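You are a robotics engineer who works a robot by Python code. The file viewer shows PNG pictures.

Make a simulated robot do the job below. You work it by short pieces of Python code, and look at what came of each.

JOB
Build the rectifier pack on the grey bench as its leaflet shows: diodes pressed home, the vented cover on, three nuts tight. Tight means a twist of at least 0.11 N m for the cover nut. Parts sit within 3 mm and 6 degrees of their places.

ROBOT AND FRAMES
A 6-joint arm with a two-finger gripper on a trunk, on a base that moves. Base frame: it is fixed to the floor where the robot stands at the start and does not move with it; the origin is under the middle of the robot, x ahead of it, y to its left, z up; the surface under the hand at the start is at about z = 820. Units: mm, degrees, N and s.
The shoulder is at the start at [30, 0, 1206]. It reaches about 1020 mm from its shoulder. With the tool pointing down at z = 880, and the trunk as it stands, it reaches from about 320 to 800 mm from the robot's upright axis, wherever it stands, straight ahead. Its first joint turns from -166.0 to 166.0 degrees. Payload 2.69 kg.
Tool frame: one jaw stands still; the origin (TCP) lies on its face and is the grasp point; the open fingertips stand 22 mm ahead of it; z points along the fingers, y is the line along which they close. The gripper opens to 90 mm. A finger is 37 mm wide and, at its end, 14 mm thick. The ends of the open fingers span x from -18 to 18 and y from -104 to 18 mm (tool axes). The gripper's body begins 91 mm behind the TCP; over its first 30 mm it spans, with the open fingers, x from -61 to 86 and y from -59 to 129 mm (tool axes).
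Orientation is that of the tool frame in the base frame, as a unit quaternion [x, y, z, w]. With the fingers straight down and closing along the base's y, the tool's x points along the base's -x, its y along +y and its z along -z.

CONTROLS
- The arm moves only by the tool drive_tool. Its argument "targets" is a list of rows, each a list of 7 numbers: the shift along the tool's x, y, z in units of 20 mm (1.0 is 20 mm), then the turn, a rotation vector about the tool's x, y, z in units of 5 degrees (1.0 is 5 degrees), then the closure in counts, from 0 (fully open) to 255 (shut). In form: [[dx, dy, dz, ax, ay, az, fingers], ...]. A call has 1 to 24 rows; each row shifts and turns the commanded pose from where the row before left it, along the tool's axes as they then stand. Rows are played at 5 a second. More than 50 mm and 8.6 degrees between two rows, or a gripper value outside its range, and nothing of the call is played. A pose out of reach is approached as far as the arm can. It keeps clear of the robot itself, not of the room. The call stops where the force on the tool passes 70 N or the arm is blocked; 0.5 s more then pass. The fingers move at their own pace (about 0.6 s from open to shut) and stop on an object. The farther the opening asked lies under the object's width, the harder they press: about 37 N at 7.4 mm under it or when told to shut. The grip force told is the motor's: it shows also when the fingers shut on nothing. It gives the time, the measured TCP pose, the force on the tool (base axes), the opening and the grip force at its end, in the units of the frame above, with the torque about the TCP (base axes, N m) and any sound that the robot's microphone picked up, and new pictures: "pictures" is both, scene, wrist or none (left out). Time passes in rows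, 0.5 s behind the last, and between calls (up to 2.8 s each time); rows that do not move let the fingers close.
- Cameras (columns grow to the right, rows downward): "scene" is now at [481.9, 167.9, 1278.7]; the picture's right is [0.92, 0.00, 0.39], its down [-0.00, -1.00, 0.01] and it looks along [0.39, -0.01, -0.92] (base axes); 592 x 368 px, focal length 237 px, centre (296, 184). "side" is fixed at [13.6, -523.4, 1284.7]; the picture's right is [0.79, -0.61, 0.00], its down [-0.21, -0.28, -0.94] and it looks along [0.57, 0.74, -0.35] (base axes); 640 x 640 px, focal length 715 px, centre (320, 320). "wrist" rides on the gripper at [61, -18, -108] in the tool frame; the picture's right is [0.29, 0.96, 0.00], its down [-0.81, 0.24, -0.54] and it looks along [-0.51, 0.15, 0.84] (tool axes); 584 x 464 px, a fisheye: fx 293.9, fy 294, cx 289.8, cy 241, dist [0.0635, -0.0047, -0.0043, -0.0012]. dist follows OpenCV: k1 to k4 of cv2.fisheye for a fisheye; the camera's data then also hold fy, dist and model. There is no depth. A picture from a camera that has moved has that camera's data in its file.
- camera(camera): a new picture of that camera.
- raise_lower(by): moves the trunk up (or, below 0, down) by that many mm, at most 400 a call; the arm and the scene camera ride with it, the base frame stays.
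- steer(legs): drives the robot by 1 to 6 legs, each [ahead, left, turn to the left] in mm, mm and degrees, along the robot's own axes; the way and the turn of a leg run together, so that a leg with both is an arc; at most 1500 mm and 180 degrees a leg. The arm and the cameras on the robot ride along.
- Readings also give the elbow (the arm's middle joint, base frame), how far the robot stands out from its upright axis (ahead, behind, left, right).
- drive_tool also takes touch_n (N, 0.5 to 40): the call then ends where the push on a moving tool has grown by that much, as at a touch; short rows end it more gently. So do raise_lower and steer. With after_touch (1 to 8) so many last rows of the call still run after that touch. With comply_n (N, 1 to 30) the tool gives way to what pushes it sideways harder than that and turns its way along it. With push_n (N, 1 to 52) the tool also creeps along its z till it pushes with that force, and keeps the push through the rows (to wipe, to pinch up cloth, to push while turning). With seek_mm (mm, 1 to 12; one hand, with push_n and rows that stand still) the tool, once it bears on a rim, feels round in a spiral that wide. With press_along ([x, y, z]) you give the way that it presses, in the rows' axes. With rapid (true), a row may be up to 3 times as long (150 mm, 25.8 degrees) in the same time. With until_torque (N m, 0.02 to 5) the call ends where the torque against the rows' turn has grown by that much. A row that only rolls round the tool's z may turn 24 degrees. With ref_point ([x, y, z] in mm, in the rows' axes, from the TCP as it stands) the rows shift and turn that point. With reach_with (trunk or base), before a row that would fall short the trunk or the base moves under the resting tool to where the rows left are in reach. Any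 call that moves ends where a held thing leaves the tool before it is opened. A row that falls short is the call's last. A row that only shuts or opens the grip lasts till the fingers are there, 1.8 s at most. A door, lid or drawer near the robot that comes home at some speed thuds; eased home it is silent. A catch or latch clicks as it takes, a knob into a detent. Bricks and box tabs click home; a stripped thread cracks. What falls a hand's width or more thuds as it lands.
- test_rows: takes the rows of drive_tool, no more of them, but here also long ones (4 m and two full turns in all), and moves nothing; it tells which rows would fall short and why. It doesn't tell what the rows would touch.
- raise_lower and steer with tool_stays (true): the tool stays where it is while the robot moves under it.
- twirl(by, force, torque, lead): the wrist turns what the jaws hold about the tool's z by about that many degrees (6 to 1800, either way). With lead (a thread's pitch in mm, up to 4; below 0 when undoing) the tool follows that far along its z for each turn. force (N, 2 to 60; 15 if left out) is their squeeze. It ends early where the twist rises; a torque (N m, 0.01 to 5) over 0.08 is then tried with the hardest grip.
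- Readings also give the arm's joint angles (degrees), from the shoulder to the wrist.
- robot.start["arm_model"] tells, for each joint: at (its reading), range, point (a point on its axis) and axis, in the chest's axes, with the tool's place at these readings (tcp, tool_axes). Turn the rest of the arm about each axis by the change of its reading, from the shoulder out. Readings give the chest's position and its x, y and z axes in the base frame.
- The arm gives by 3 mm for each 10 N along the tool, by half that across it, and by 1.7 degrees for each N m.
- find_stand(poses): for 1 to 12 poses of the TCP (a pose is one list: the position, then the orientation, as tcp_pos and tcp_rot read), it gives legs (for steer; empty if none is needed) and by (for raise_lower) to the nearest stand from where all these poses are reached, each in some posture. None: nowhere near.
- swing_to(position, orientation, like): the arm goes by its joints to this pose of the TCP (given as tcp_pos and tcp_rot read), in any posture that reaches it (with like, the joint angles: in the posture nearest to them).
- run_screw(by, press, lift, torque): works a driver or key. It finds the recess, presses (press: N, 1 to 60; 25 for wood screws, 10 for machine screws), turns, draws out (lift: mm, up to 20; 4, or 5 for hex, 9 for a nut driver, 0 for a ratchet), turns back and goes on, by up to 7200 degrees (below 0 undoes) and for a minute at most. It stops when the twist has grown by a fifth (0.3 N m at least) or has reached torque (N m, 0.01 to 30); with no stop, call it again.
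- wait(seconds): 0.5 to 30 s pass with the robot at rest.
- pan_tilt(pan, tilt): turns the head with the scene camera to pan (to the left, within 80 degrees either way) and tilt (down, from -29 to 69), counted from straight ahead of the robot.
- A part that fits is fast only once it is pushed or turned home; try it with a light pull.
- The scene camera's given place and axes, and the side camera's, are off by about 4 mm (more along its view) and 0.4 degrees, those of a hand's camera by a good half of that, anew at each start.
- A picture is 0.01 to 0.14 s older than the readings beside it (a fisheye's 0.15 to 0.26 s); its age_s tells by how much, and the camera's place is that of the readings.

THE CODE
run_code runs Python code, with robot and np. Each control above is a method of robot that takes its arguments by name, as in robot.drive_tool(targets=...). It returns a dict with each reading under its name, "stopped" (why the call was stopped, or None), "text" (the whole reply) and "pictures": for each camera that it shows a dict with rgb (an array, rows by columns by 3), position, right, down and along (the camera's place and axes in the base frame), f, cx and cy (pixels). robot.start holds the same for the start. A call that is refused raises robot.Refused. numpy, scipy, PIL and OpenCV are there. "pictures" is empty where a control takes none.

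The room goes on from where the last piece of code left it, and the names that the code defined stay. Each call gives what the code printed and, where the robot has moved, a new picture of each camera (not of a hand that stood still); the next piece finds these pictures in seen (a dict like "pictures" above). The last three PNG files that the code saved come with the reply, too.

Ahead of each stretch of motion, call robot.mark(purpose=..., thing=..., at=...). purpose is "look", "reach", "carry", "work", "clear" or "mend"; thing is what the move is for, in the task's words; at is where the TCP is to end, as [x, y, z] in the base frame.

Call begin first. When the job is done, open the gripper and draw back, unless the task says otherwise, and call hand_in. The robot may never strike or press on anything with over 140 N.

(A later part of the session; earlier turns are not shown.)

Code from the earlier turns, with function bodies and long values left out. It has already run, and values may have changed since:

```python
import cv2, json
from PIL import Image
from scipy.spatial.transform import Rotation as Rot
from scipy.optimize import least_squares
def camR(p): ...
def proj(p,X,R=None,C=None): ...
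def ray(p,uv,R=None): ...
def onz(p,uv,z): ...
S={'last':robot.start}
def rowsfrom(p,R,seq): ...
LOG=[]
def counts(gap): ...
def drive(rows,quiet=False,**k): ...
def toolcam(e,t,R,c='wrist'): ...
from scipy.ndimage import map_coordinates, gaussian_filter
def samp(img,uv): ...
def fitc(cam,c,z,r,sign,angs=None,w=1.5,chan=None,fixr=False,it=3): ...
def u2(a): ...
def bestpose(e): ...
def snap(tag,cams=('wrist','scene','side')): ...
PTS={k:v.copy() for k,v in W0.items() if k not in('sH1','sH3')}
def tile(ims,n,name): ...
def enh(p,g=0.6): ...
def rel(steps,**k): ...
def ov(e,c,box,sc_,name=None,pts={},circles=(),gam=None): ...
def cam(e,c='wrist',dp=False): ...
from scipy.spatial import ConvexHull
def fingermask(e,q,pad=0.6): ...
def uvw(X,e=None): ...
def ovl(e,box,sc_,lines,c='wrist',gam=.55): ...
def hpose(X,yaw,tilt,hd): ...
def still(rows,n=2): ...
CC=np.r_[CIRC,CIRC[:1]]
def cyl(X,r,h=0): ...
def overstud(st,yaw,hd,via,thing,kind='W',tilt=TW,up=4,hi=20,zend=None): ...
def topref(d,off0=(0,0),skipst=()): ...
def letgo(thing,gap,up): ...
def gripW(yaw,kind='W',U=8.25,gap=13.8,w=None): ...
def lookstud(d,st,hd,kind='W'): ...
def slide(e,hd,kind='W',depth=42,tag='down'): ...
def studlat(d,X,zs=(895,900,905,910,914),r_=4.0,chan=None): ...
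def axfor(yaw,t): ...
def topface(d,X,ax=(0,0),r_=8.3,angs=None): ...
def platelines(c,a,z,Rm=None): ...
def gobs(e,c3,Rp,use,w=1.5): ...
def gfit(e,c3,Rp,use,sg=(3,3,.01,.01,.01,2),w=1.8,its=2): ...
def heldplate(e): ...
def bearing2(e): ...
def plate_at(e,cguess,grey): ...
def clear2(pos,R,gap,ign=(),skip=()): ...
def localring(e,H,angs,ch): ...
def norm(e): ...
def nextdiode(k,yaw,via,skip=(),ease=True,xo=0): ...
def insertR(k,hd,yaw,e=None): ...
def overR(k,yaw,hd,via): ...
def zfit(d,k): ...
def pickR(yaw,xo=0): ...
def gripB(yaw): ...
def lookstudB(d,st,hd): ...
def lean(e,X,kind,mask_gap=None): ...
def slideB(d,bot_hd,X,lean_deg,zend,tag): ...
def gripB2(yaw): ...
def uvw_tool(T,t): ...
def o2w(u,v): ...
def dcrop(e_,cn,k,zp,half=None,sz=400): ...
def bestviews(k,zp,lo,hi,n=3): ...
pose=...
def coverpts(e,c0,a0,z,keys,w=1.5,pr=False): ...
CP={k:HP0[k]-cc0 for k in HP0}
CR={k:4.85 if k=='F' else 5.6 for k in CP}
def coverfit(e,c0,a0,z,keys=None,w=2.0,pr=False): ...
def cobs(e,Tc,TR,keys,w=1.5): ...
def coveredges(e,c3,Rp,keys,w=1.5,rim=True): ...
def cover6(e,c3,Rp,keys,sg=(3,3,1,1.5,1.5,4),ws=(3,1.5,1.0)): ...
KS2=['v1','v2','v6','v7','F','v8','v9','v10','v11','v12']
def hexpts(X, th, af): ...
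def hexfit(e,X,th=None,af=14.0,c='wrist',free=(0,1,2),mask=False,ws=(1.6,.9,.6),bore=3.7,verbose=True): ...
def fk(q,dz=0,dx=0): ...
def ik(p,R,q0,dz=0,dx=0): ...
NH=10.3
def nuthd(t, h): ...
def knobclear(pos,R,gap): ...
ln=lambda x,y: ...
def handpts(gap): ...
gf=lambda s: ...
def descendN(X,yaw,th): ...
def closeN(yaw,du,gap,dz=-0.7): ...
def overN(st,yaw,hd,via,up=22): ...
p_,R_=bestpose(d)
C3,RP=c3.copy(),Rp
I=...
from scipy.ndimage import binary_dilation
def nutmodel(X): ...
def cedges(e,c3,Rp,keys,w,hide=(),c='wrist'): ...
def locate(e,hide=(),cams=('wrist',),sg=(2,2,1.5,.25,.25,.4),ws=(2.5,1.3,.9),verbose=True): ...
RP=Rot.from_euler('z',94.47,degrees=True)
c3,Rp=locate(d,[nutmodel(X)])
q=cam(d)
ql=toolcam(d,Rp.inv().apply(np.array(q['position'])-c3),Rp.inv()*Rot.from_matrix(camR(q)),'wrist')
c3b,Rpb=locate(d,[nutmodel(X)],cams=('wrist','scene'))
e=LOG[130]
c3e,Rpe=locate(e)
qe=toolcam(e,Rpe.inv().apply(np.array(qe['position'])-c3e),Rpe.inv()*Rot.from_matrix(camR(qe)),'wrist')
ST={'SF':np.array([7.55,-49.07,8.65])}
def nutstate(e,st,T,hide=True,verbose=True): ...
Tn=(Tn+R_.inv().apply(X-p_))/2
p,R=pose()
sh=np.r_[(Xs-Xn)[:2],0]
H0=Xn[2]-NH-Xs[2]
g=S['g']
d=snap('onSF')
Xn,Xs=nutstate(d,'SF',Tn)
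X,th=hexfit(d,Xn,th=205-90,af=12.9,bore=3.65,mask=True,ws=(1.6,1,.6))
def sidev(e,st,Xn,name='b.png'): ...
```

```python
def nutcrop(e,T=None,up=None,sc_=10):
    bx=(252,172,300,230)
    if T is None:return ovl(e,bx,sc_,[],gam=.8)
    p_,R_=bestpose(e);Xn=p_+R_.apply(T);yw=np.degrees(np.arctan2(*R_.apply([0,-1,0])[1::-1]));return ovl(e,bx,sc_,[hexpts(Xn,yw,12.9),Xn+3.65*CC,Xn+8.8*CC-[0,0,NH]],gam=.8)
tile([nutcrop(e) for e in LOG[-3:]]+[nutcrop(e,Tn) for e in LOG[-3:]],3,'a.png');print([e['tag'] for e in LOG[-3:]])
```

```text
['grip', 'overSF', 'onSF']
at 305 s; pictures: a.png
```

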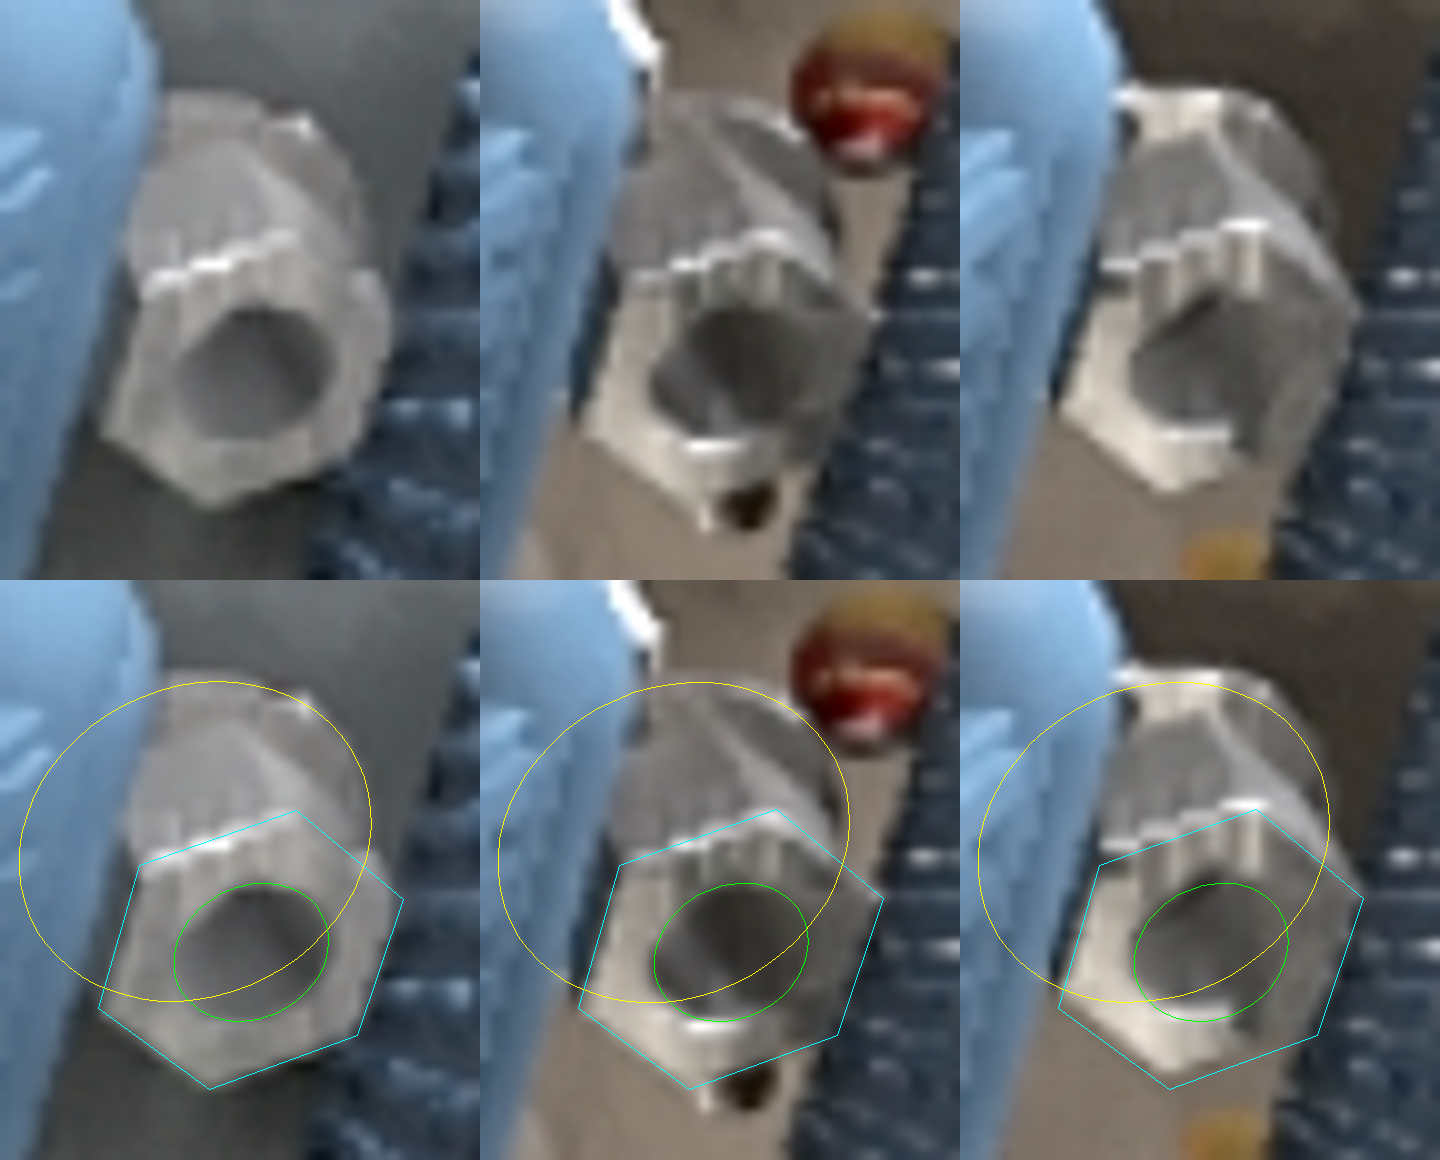

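```python
def axtorque(r,Xn):
    F=np.array(r.get('mean force',r['contact_force']),float);p=pose()[0];return r['wrist_torque'][2]+np.cross((p-Xn)/1000,F)[2]
def turnrows(angs,dzs,g,lat=None):
    """rows about the upright through ref_point; angs clockwise (deg), dzs down (mm); lat: total shift in base, spread over the rows"""
    p,R=pose();up=R.inv().apply([0,0,1]);rows=[];n=len(angs)
    for i,(a,dz) in enumerate(zip(angs,dzs)):
        s_=-dz*up+(R.inv().apply(np.r_[lat[:2],0]/n) if lat is not None else 0);rows.append([*map(float,s_/20),*map(float,-a*up/5),float(g)]);R=Rot.from_euler('z',-a,degrees=True)*R
    return rows
def yawof(e=None):
    R=(bestpose(e) if e else pose())[1];y=R.apply([0,-1,0]);ya=(np.degrees(np.arctan2(y[1],y[0]))+90);return ya,np.degrees(np.arcsin(-y[2])),np.degrees(np.arcsin(R.apply([1,0,0])[2]))
def report(r,st,tag,fit=True):
    d=snap(tag);Xn,Xs=nutstate(d,st,Tn,verbose=False);print(tag,r['stopped'] and r['stopped'][:70],[l for l in r['text'].split('\n') if 'heard' in l or 'sound' in l])
    print('  yaw,tilt,roll',np.round(yawof(),1),'F',r.get('mean force',r['contact_force']),'T',r['wrist_torque'],'Tax',round(axtorque(r,Xn),3),'gap',r['finger_gap'],r['grasp_force'],'joints',r['joint angles'][3:])
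    print('  stud-held xy',(Xs-Xn)[:2].round(2),'held foot over cover',round(Xn[2]-NH-Xs[2]+8.65,2),'by pose',round(Xn[2]-NH-C3[2],2));return d
p,R=pose();robot.mark(purpose='work',thing='nut',at=[float(x) for x in p])
rows=still(turnrows([0,4]+[8]*7,[.8,.1]+[.04]*7,S['g']))
r=drive(rows,ref_point=[float(x) for x in Tn+[.3,0,0]],until_torque=.12,quiet=True);print(r['text'])
d=report(r,'SF','turn60');tile([nutcrop(LOG[-2],Tn),nutcrop(d,Tn)],2,'a.png')
```

```text
t: 306.8
tcp_pos: [534.4, 178.2, 964.1]
tcp_rot: [0.942, -0.296, -0.047, 0.148]
contact_force: [1.3, 0.3, 2.5]
mean force: [0.85, 0.69, 3.31]
wrist_torque: [0.04, -0.01, 0.05]
finger_gap: 13.2
grasp_force: 21.4
joint angles: [-3.4, 34.7, 0.0, 120.9, -23.1, 37.9, -121.8]
elbow: [383.6, 224.9, 1518.0]
joints allow a turn about the tool's z of: [290.0, -50.0]
trunk travel left (down, up): [-275.0, 265.0]
robot x, y, heading: [90.2, 211.7, -0.0]
stands out: [549.0, 270.0, 270.0, 270.0]
chest position: [91.9, 210.7, 1206.3]
chest axes: [[1.0, -0.0001, -0.0028], [0.0001, 1.0, -0.0002], [0.0028, 0.0002, 1.0]]
head pan, tilt: [-22.8, 0.5]
turn60 None []
  yaw,tilt,roll [145.1  17.9  -0.1] F [0.85, 0.69, 3.31] T [0.04, -0.01, 0.05] Tax 0.051 gap 13.2 21.4 joints [120.9, -23.1, 37.9, -121.8]
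  stud-held xy [0.3  0.16] held foot over cover 5.92 by pose 6.85
at 307 s; pictures: scene, wrist, side, a.png
```

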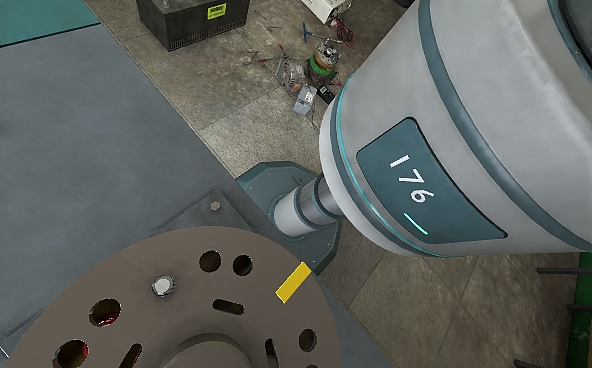

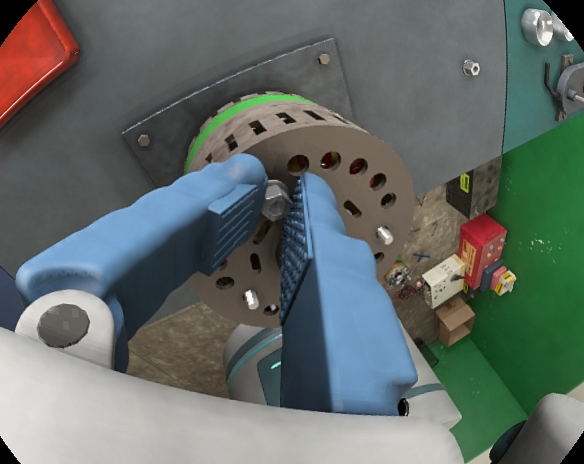

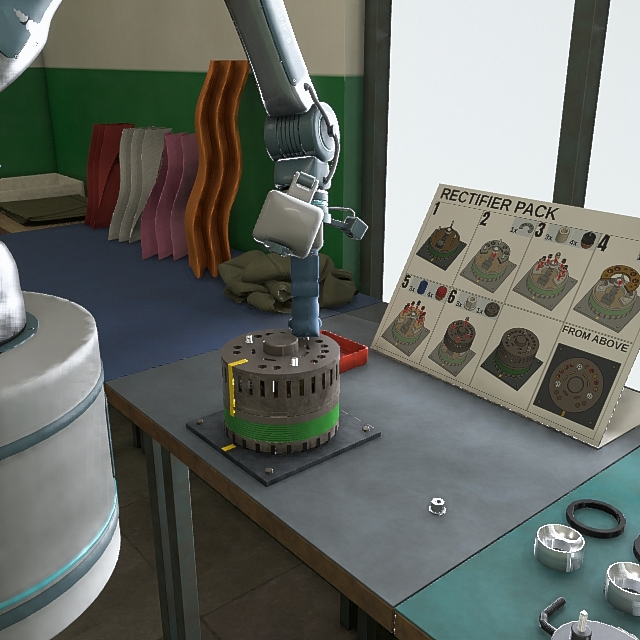

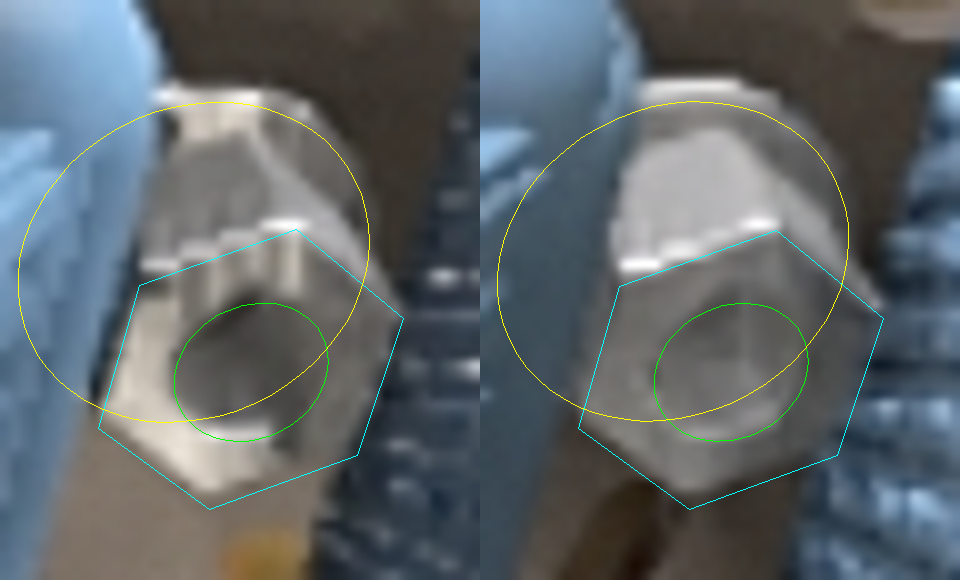

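```python
TP=Tn+[.5,0,0]
rows=still(turnrows([5]+[8.4]*16+[5.6],[.5/18]*18,S['g']))
r=drive(rows,ref_point=[float(x) for x in TP],until_torque=.12,quiet=True)
d=report(r,'SF','turn205');tile([nutcrop(LOG[-2],Tn),nutcrop(d,Tn)],2,'a.png');p_,R_=bestpose(d);sidev(d,'SF',p_+R_.apply(Tn))
```

```text
turn205 None []
  yaw,tilt,roll [-0.  18.2 -0.3] F [3.59, 0.88, 0.02] T [0.0, -0.06, 0.04] Tax 0.028 gap 13.2 21.5 joints [126.1, 36.8, 30.6, -47.3]
  stud-held xy [-0.24  0.3 ] held foot over cover 5.92 by pose 5.88
at 311 s; pictures: scene, wrist, side, a.png, b.png
```

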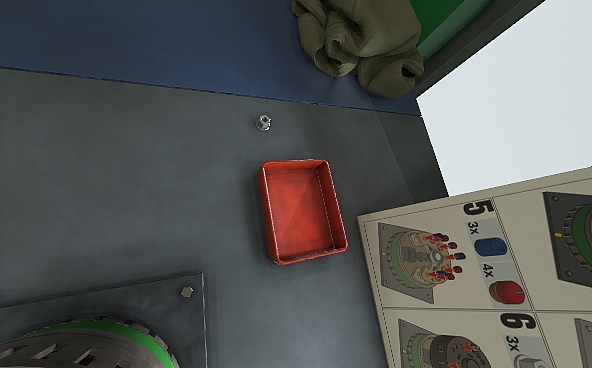

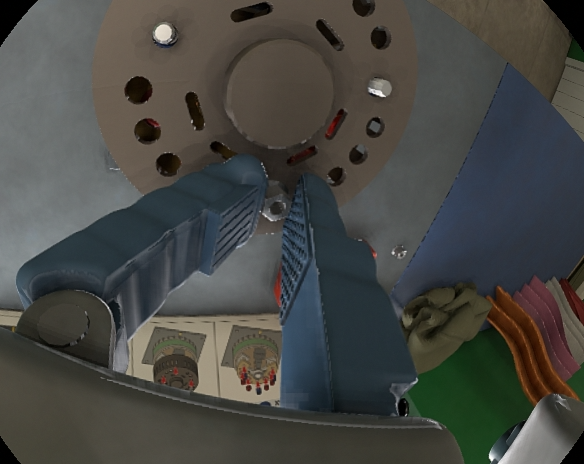

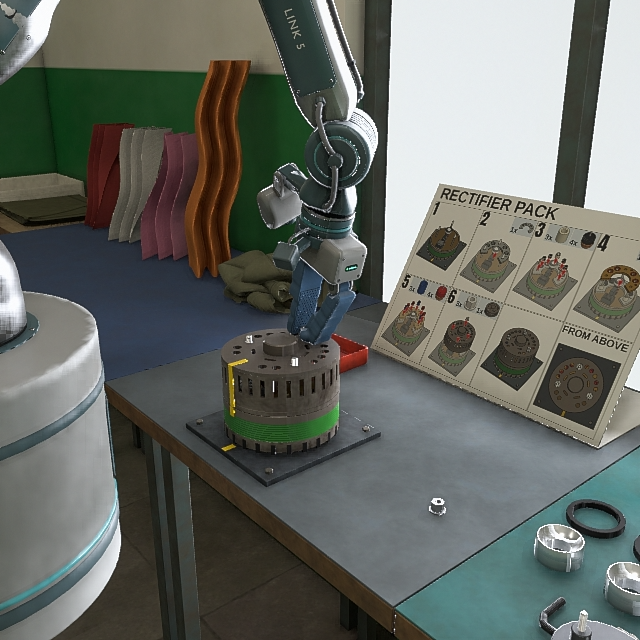

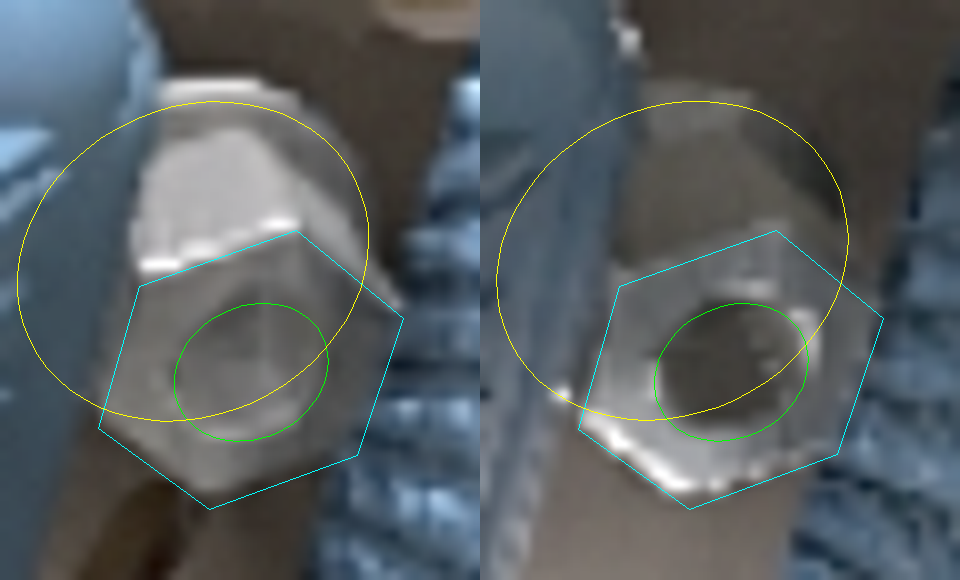

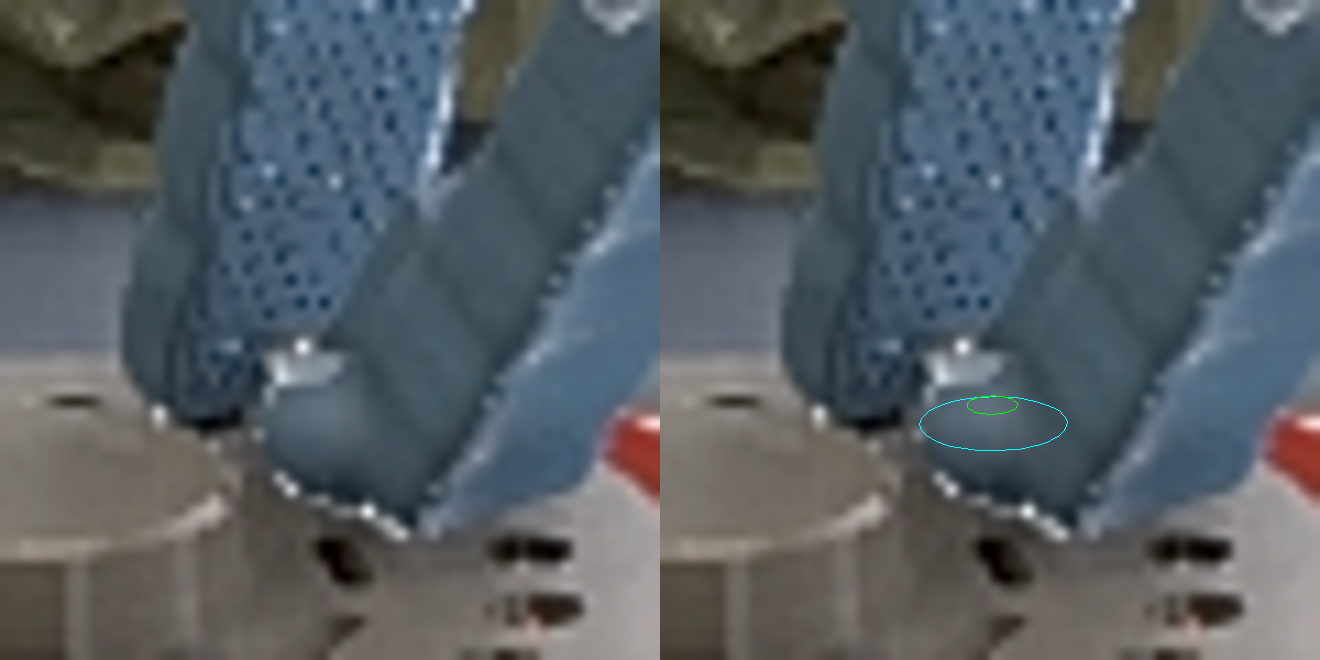

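```python
r=rel([(.35,.1,1.2,S['g']),(0,0,0,S['g']),(0,0,0,S['g']),(0,0,0,S['g'])],quiet=True)
d=report(r,'SF','pull');tile([nutcrop(LOG[-2],Tn),nutcrop(d,Tn)],2,'a.png')
```

```text
pull None []
  yaw,tilt,roll [-0.  18.2 -0.2] F [2.96, 0.59, -2.56] T [0.01, -0.07, 0.04] Tax 0.03 gap 13.2 21.2 joints [126.0, 36.7, 30.7, -47.1]
  stud-held xy [-0.22  0.26] held foot over cover 5.91 by pose 5.93
at 312 s; pictures: scene, wrist, side, a.png
```

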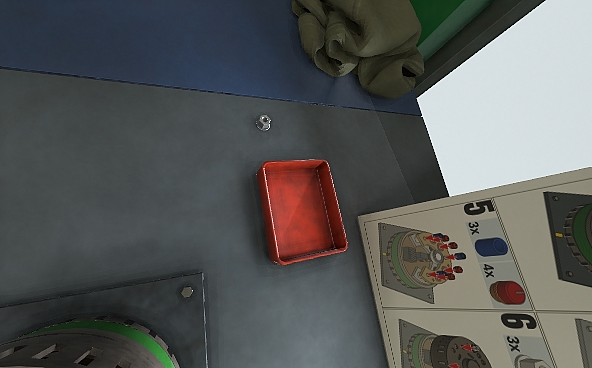

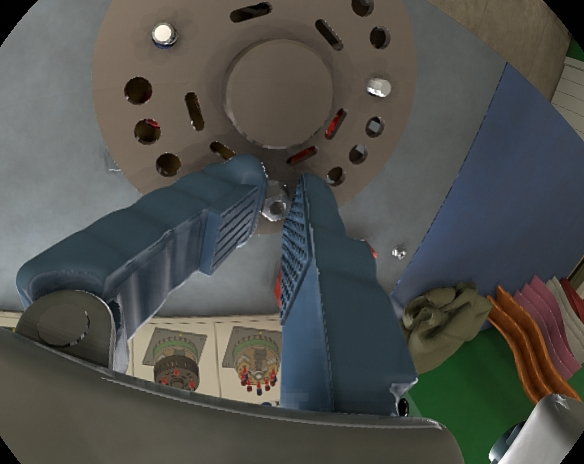

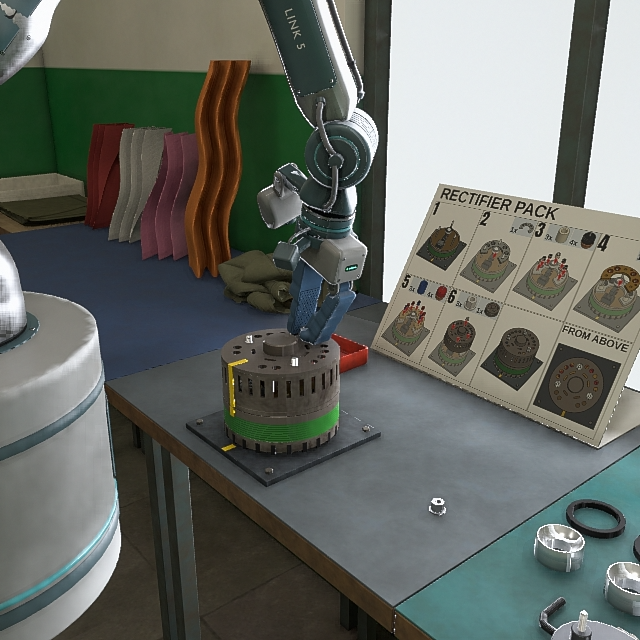

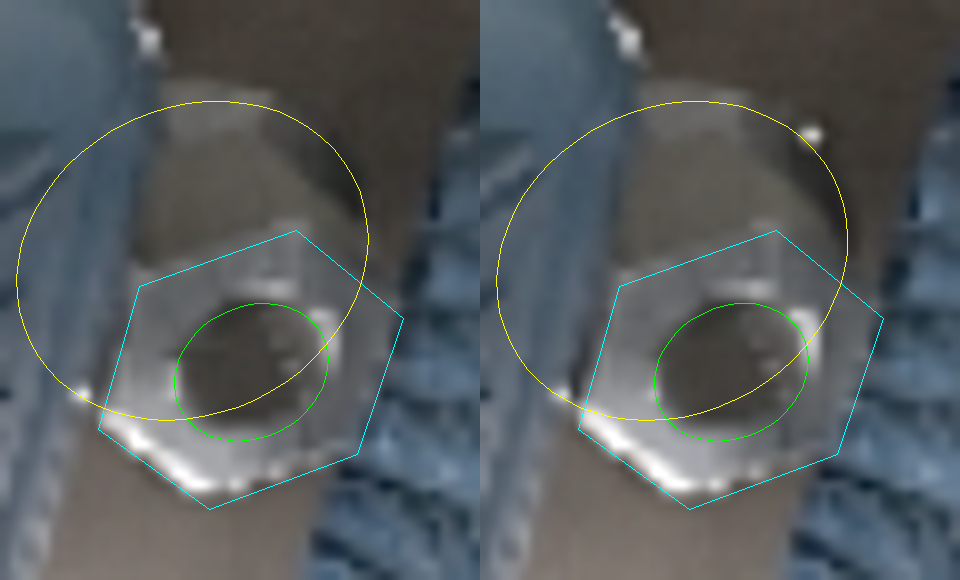

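```python
TNN=18.0;hdn=uvw_tool(TP,TNN);print(hdn)
NOM=dict(yaw=0.,b=0.,z=1.2,lat=np.array([.35,.1]))   # commanded state; z=0: at the nut's present height
def nompose(s):return hpose(np.r_[s['lat'],s['z']],s['yaw'],TNN,hdn+[0,s['b'],0])
def nomrows(seq):
    """seq: list of (state changes, closure)"""
    s=dict(NOM);p,R=nompose(s);out=[];states=[]
    for ch,g_ in seq:
        s=dict(s,**ch);out.append((*nompose(s),g_));states.append(s)
    return rowsfrom(p,R,out),states
def nomrun(seq,**k):
    rows,states=nomrows(seq);assert len(rows)<=24,len(rows)
    r=drive(rows,quiet=True,**k);S['nomseq']=[dict(NOM)]+states
    if not r['stopped']:NOM.update(states[-1])
    return r
GO_,GC_=counts(17.8),counts(8.7)
def backseq(y1,z1,lat1,rise=4.5,bk=1.3):
    y0=NOM['yaw'];n=int(np.ceil(abs(y1-y0)/8.58));z0=NOM['z'];l0=NOM['lat'];seq=[({},GO_),(dict(b=bk*.8,z=z1+rise*.7),GO_)]
    for i in range(1,n+1):
        left=n-i;f=min(1,left/2.5);seq.append((dict(yaw=y0+(y1-y0)*i/n,b=.4+(bk-.4)*f,z=z1+rise*(.25+.75*f),lat=l0+(lat1-l0)*i/n),GO_))
    return seq+[(dict(b=.3,z=z1),GO_)]
p,R=pose();robot.mark(purpose='work',thing='nut',at=[float(x) for x in hpose(np.r_[PTS['SF'][:2],C3[2]+5.9+NH],180,TNN,hdn)[0]])
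r=nomrun(backseq(180,0.,np.array([0.,0.])))
d=report(r,'SF','back1');tile([nutcrop(LOG[-2],TP),nutcrop(d,TP)],2,'a.png')
```

```text
[ 0.4   3.42 13.83]
back1 None []
  yaw,tilt,roll [179.9  18.1   0.2] F [0.1, -1.9, 1.1] T [-0.01, -0.01, -0.01] Tax -0.01 gap 18.1 0.1 joints [128.0, -41.6, 27.8, -136.2]
  stud-held xy [0.29 0.28] held foot over cover 6.66 by pose 6.73
at 317 s; pictures: scene, wrist, side, a.png
```

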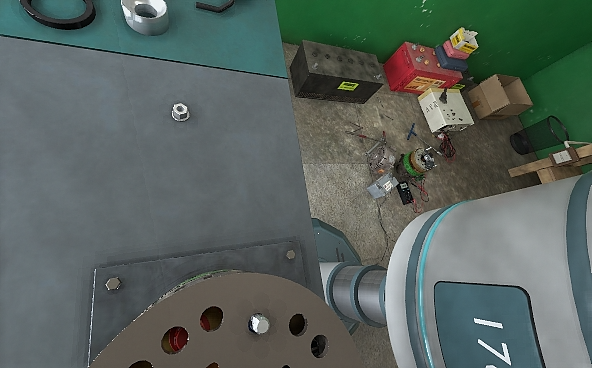

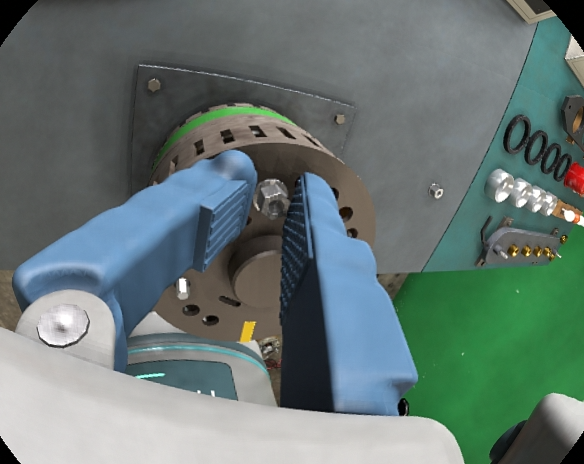

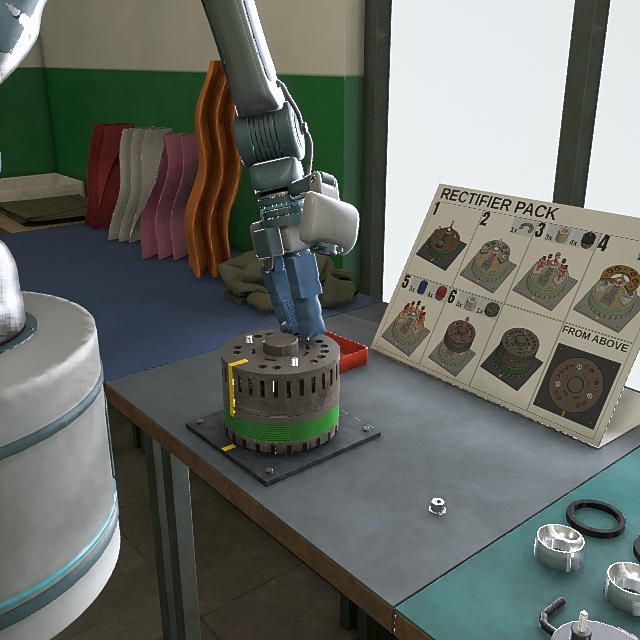

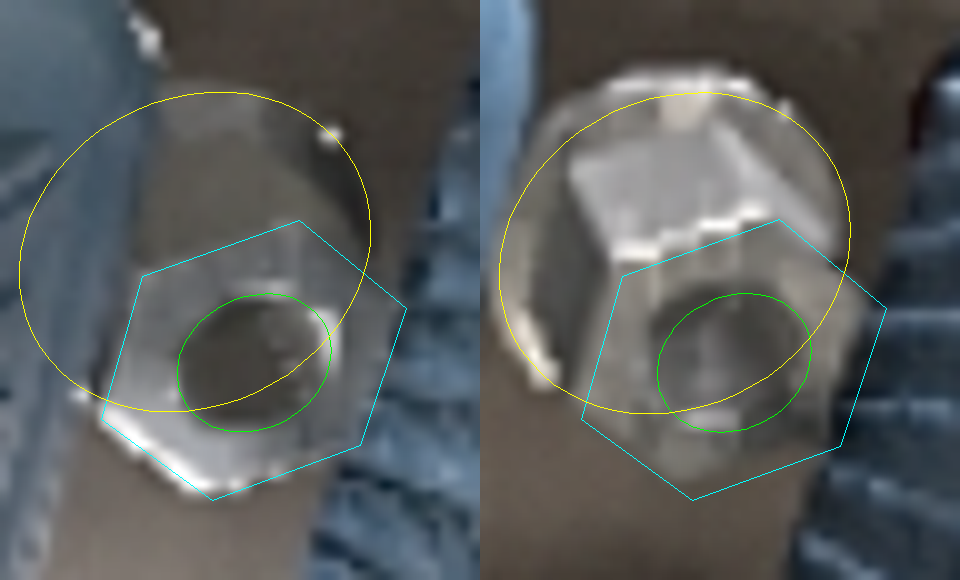

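```python
def turnseq(y1,dz,lat1,g_=None,pre=None,nclose=2,step=8.58):
    g_=GC_ if g_ is None else g_;y0=NOM['yaw'];n=int(np.ceil(abs(y1-y0)/step));z0=(pre or {}).get('z',NOM['z']);l0=(pre or {}).get('lat',NOM['lat'])
    seq=([(pre,GO_)] if pre else [])+[({},g_)]*nclose
    for i in range(1,n+1):seq.append((dict(yaw=y0+(y1-y0)*i/n,b=0.,z=z0-dz*i/n,lat=l0+(lat1-l0)*i/n),g_))
    return seq
r=nomrun(turnseq(0,.3,np.array([.9,.1]),pre=dict(z=-.8,b=.6)),until_torque=.12)
d=report(r,'SF','turn2');tile([nutcrop(LOG[-3],TP),nutcrop(d,TP)],2,'a.png');print(NOM)
```

```text
turn2 None []
  yaw,tilt,roll [-0.  18.1 -0.5] F [1.9, 0.5, 4.0] T [-0.04, -0.01, 0.05] Tax 0.043 gap 13.1 22.8 joints [126.1, 37.1, 30.3, -47.5]
  stud-held xy [-4.12  0.86] held foot over cover 4.29 by pose 4.76
{'yaw': 0.0, 'b': 0.0, 'z': -1.1, 'lat': array([0.9, 0.1])}
at 323 s; pictures: scene, wrist, side, a.png
```

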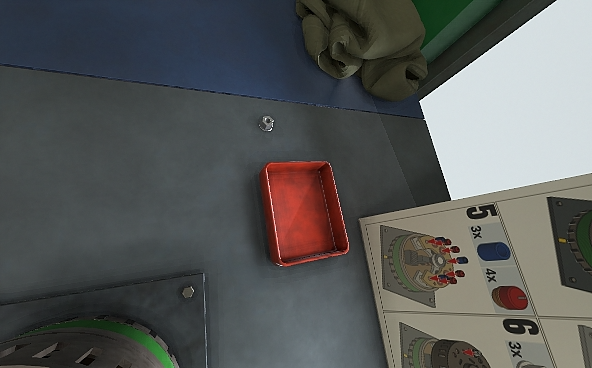

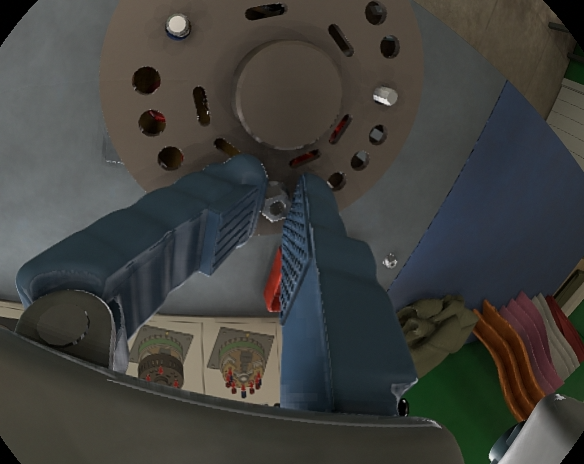

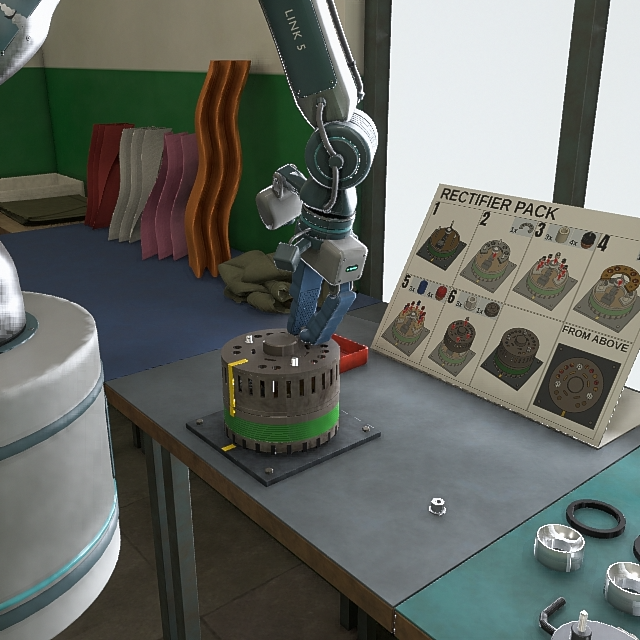

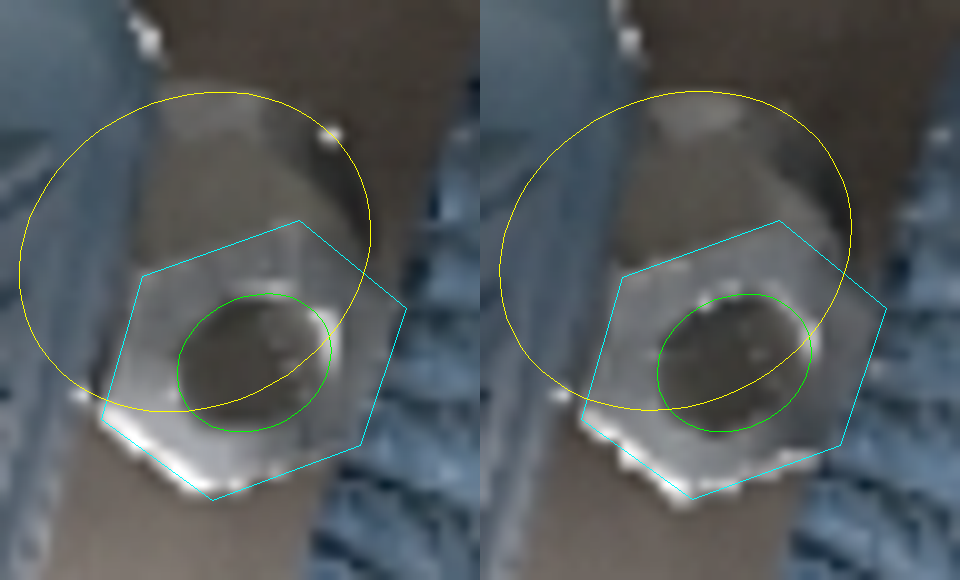

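```python
GO_=counts(17.2)
def backseq(y1,z1,lat1,rise=5,bk=1.5):
    y0=NOM['yaw'];n=int(np.ceil(abs(y1-y0)/8.58));z0=NOM['z'];l0=NOM['lat'];seq=[(dict(z=z0+.6),GO_),(dict(b=bk*.8,z=z1+rise*.75),GO_)]
    for i in range(1,n+1):
        left=n-i;f=min(1,left/2.5);seq.append((dict(yaw=y0+(y1-y0)*i/n,b=.8+(bk-.8)*f,z=z1+rise*(.25+.75*f),lat=l0+(lat1-l0)*i/n),GO_))
    return seq+[(dict(b=.7,z=z1),GO_)]
def brief(r):
    return f"{r['stopped'] and r['stopped'][:60]} F {r.get('mean force',r['contact_force'])} Tz {r['wrist_torque'][2]} gap {r['finger_gap']} {r['grasp_force']}N z {r['tcp_pos'][2]} "+' '.join(l for l in r['text'].split('\n') if 'heard' in l or 'sound' in l)
def cycle(C,pic=False):
    """one swing back and one clockwise stroke; C holds the stroke's data"""
    zs=max(C['zn'],C['zmin'])+C['dz0'];r=nomrun(backseq(C['y0'],zs,C['lat0']));print('back',brief(r))
    if r['stopped'] or np.linalg.norm(r['contact_force'])>9:return r,False
    zn=C['zn']-C['pitch']*abs(C['y0']-C['y1'])/360;ze=max(zn,C['zmin'])+C['dz1']
    r=nomrun(turnseq(C['y1'],zs-ze,C['lat1'])+[({},GC_)],until_torque=C['tq']);C['n']+=1;print(' turn',C['n'],brief(r))
    if r['stopped']:return r,False
    C['zn']=zn;F=np.array(r.get('mean force',r['contact_force']))
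    return r,np.linalg.norm(F)<9 and r['wrist_torque'][2]<.1
CY=dict(y0=180,y1=0,zn=-.63,zmin=-4.7,dz0=-.6,dz1=0.,lat0=np.array([0.1,-.1]),lat1=np.array([1.1,.15]),pitch=1.25,tq=.12,n=2)
for i in range(3):
    r,ok=cycle(CY)
    if not ok:break
d=report(r,'SF','turn5');tile([nutcrop(LOG[-2],TP),nutcrop(d,TP)],2,'a.png');print(NOM,CY['zn'])
```

```text
back None F [-0.1, -0.9, 0.5] Tz -0.01 gap 17.0 0.0N z 962.5 
 turn 3 None F [3.5, 0.1, 0.4] Tz 0.04 gap 13.2 22.5N z 962.8 
back None F [1.0, -0.4, 0.4] Tz 0.0 gap 17.2 0.0N z 961.4 
 turn 4 None F [4.7, 3.1, 0.0] Tz 0.0 gap 13.8 20.9N z 960.7 
back None F [-0.1, 0.2, 0.8] Tz 0.02 gap 17.1 0.1N z 960.4 
 turn 5 None F [6.9, 1.2, 2.4] Tz 0.05 gap 11.9 16.2N z 960.9 
turn5 None []
  yaw,tilt,roll [ 0.3 17.8 -0.5] F [6.9, 1.2, 2.4] T [-0.01, -0.12, 0.05] Tax 0.026 gap 11.9 16.2 joints [126.2, 37.1, 29.8, -47.7]
  stud-held xy [-2.93  2.38] held foot over cover 2.68 by pose 2.66
{'yaw': 0.0, 'b': 0.0, 'z': -2.505, 'lat': array([1.1 , 0.15])} -2.505
at 356 s; pictures: scene, wrist, side, a.png
```

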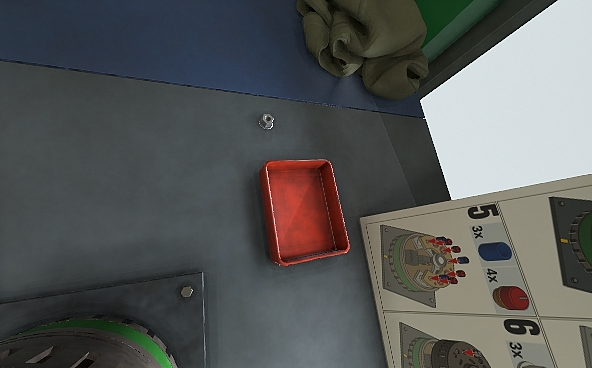

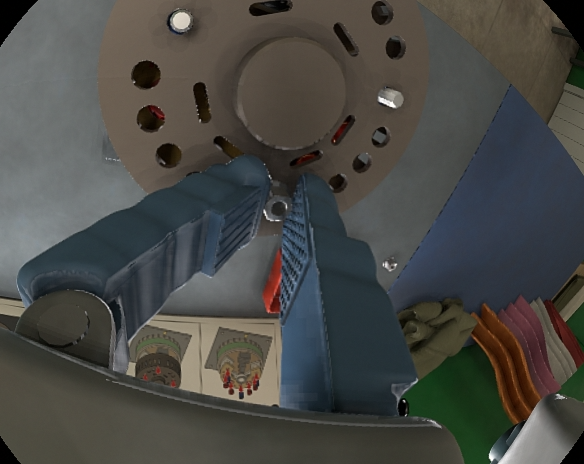

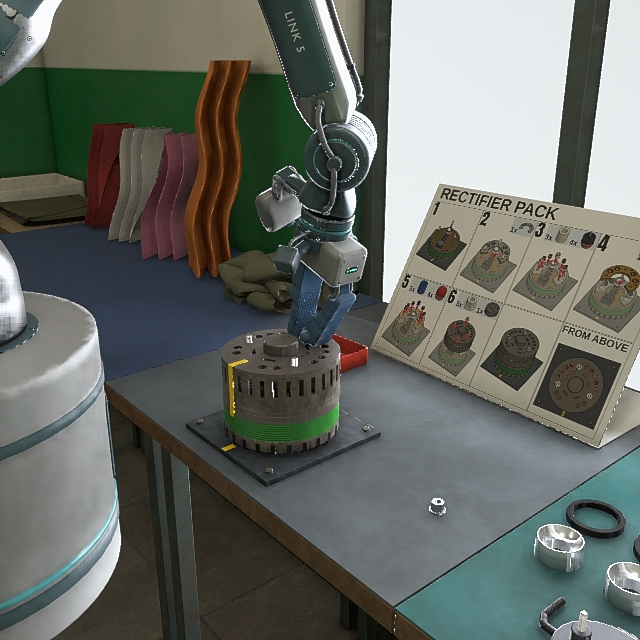

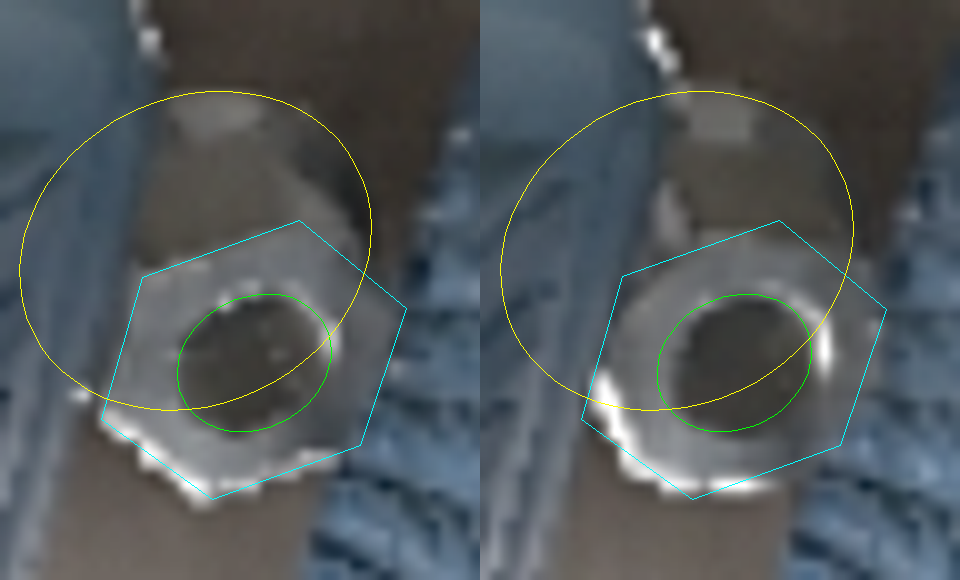

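```python
d0=d;d=snap('turn5b');print(d['wrist'].keys(),d['wrist'].get('age_s'),d0['wrist'].get('age_s'))
r=robot.wait(seconds=.5);S['last']=r;d=report(r,'SF','turn5c')
tile([nutcrop(LOG[-3]),nutcrop(LOG[-2]),nutcrop(d),nutcrop(LOG[-3],TP),nutcrop(LOG[-2],TP),nutcrop(d,TP)],3,'a.png');p_,R_=bestpose(d);sidev(d,'SF',p_+R_.apply(TP))
Image.fromarray(enh(d['wrist'],.6)).resize((1168,928),Image.BICUBIC).save('c.png')
```

```text
dict_keys(['position', 'right', 'down', 'along', 'f', 'cx', 'cy', 'fy', 'dist', 'model', 'age_s', 'rgb']) 0.209 0.209
turn5c None []
  yaw,tilt,roll [ 0.3 17.8 -0.6] F [7.37, 1.96, 1.6] T [0.05, -0.12, 0.05] Tax 0.024 gap 11.9 16.1 joints [126.2, 37.1, 29.8, -47.8]
  stud-held xy [-0.97 -1.1 ] held foot over cover 2.34 by pose 2.66
at 357 s; pictures: scene, wrist, side, a.png, b.png, c.png
```

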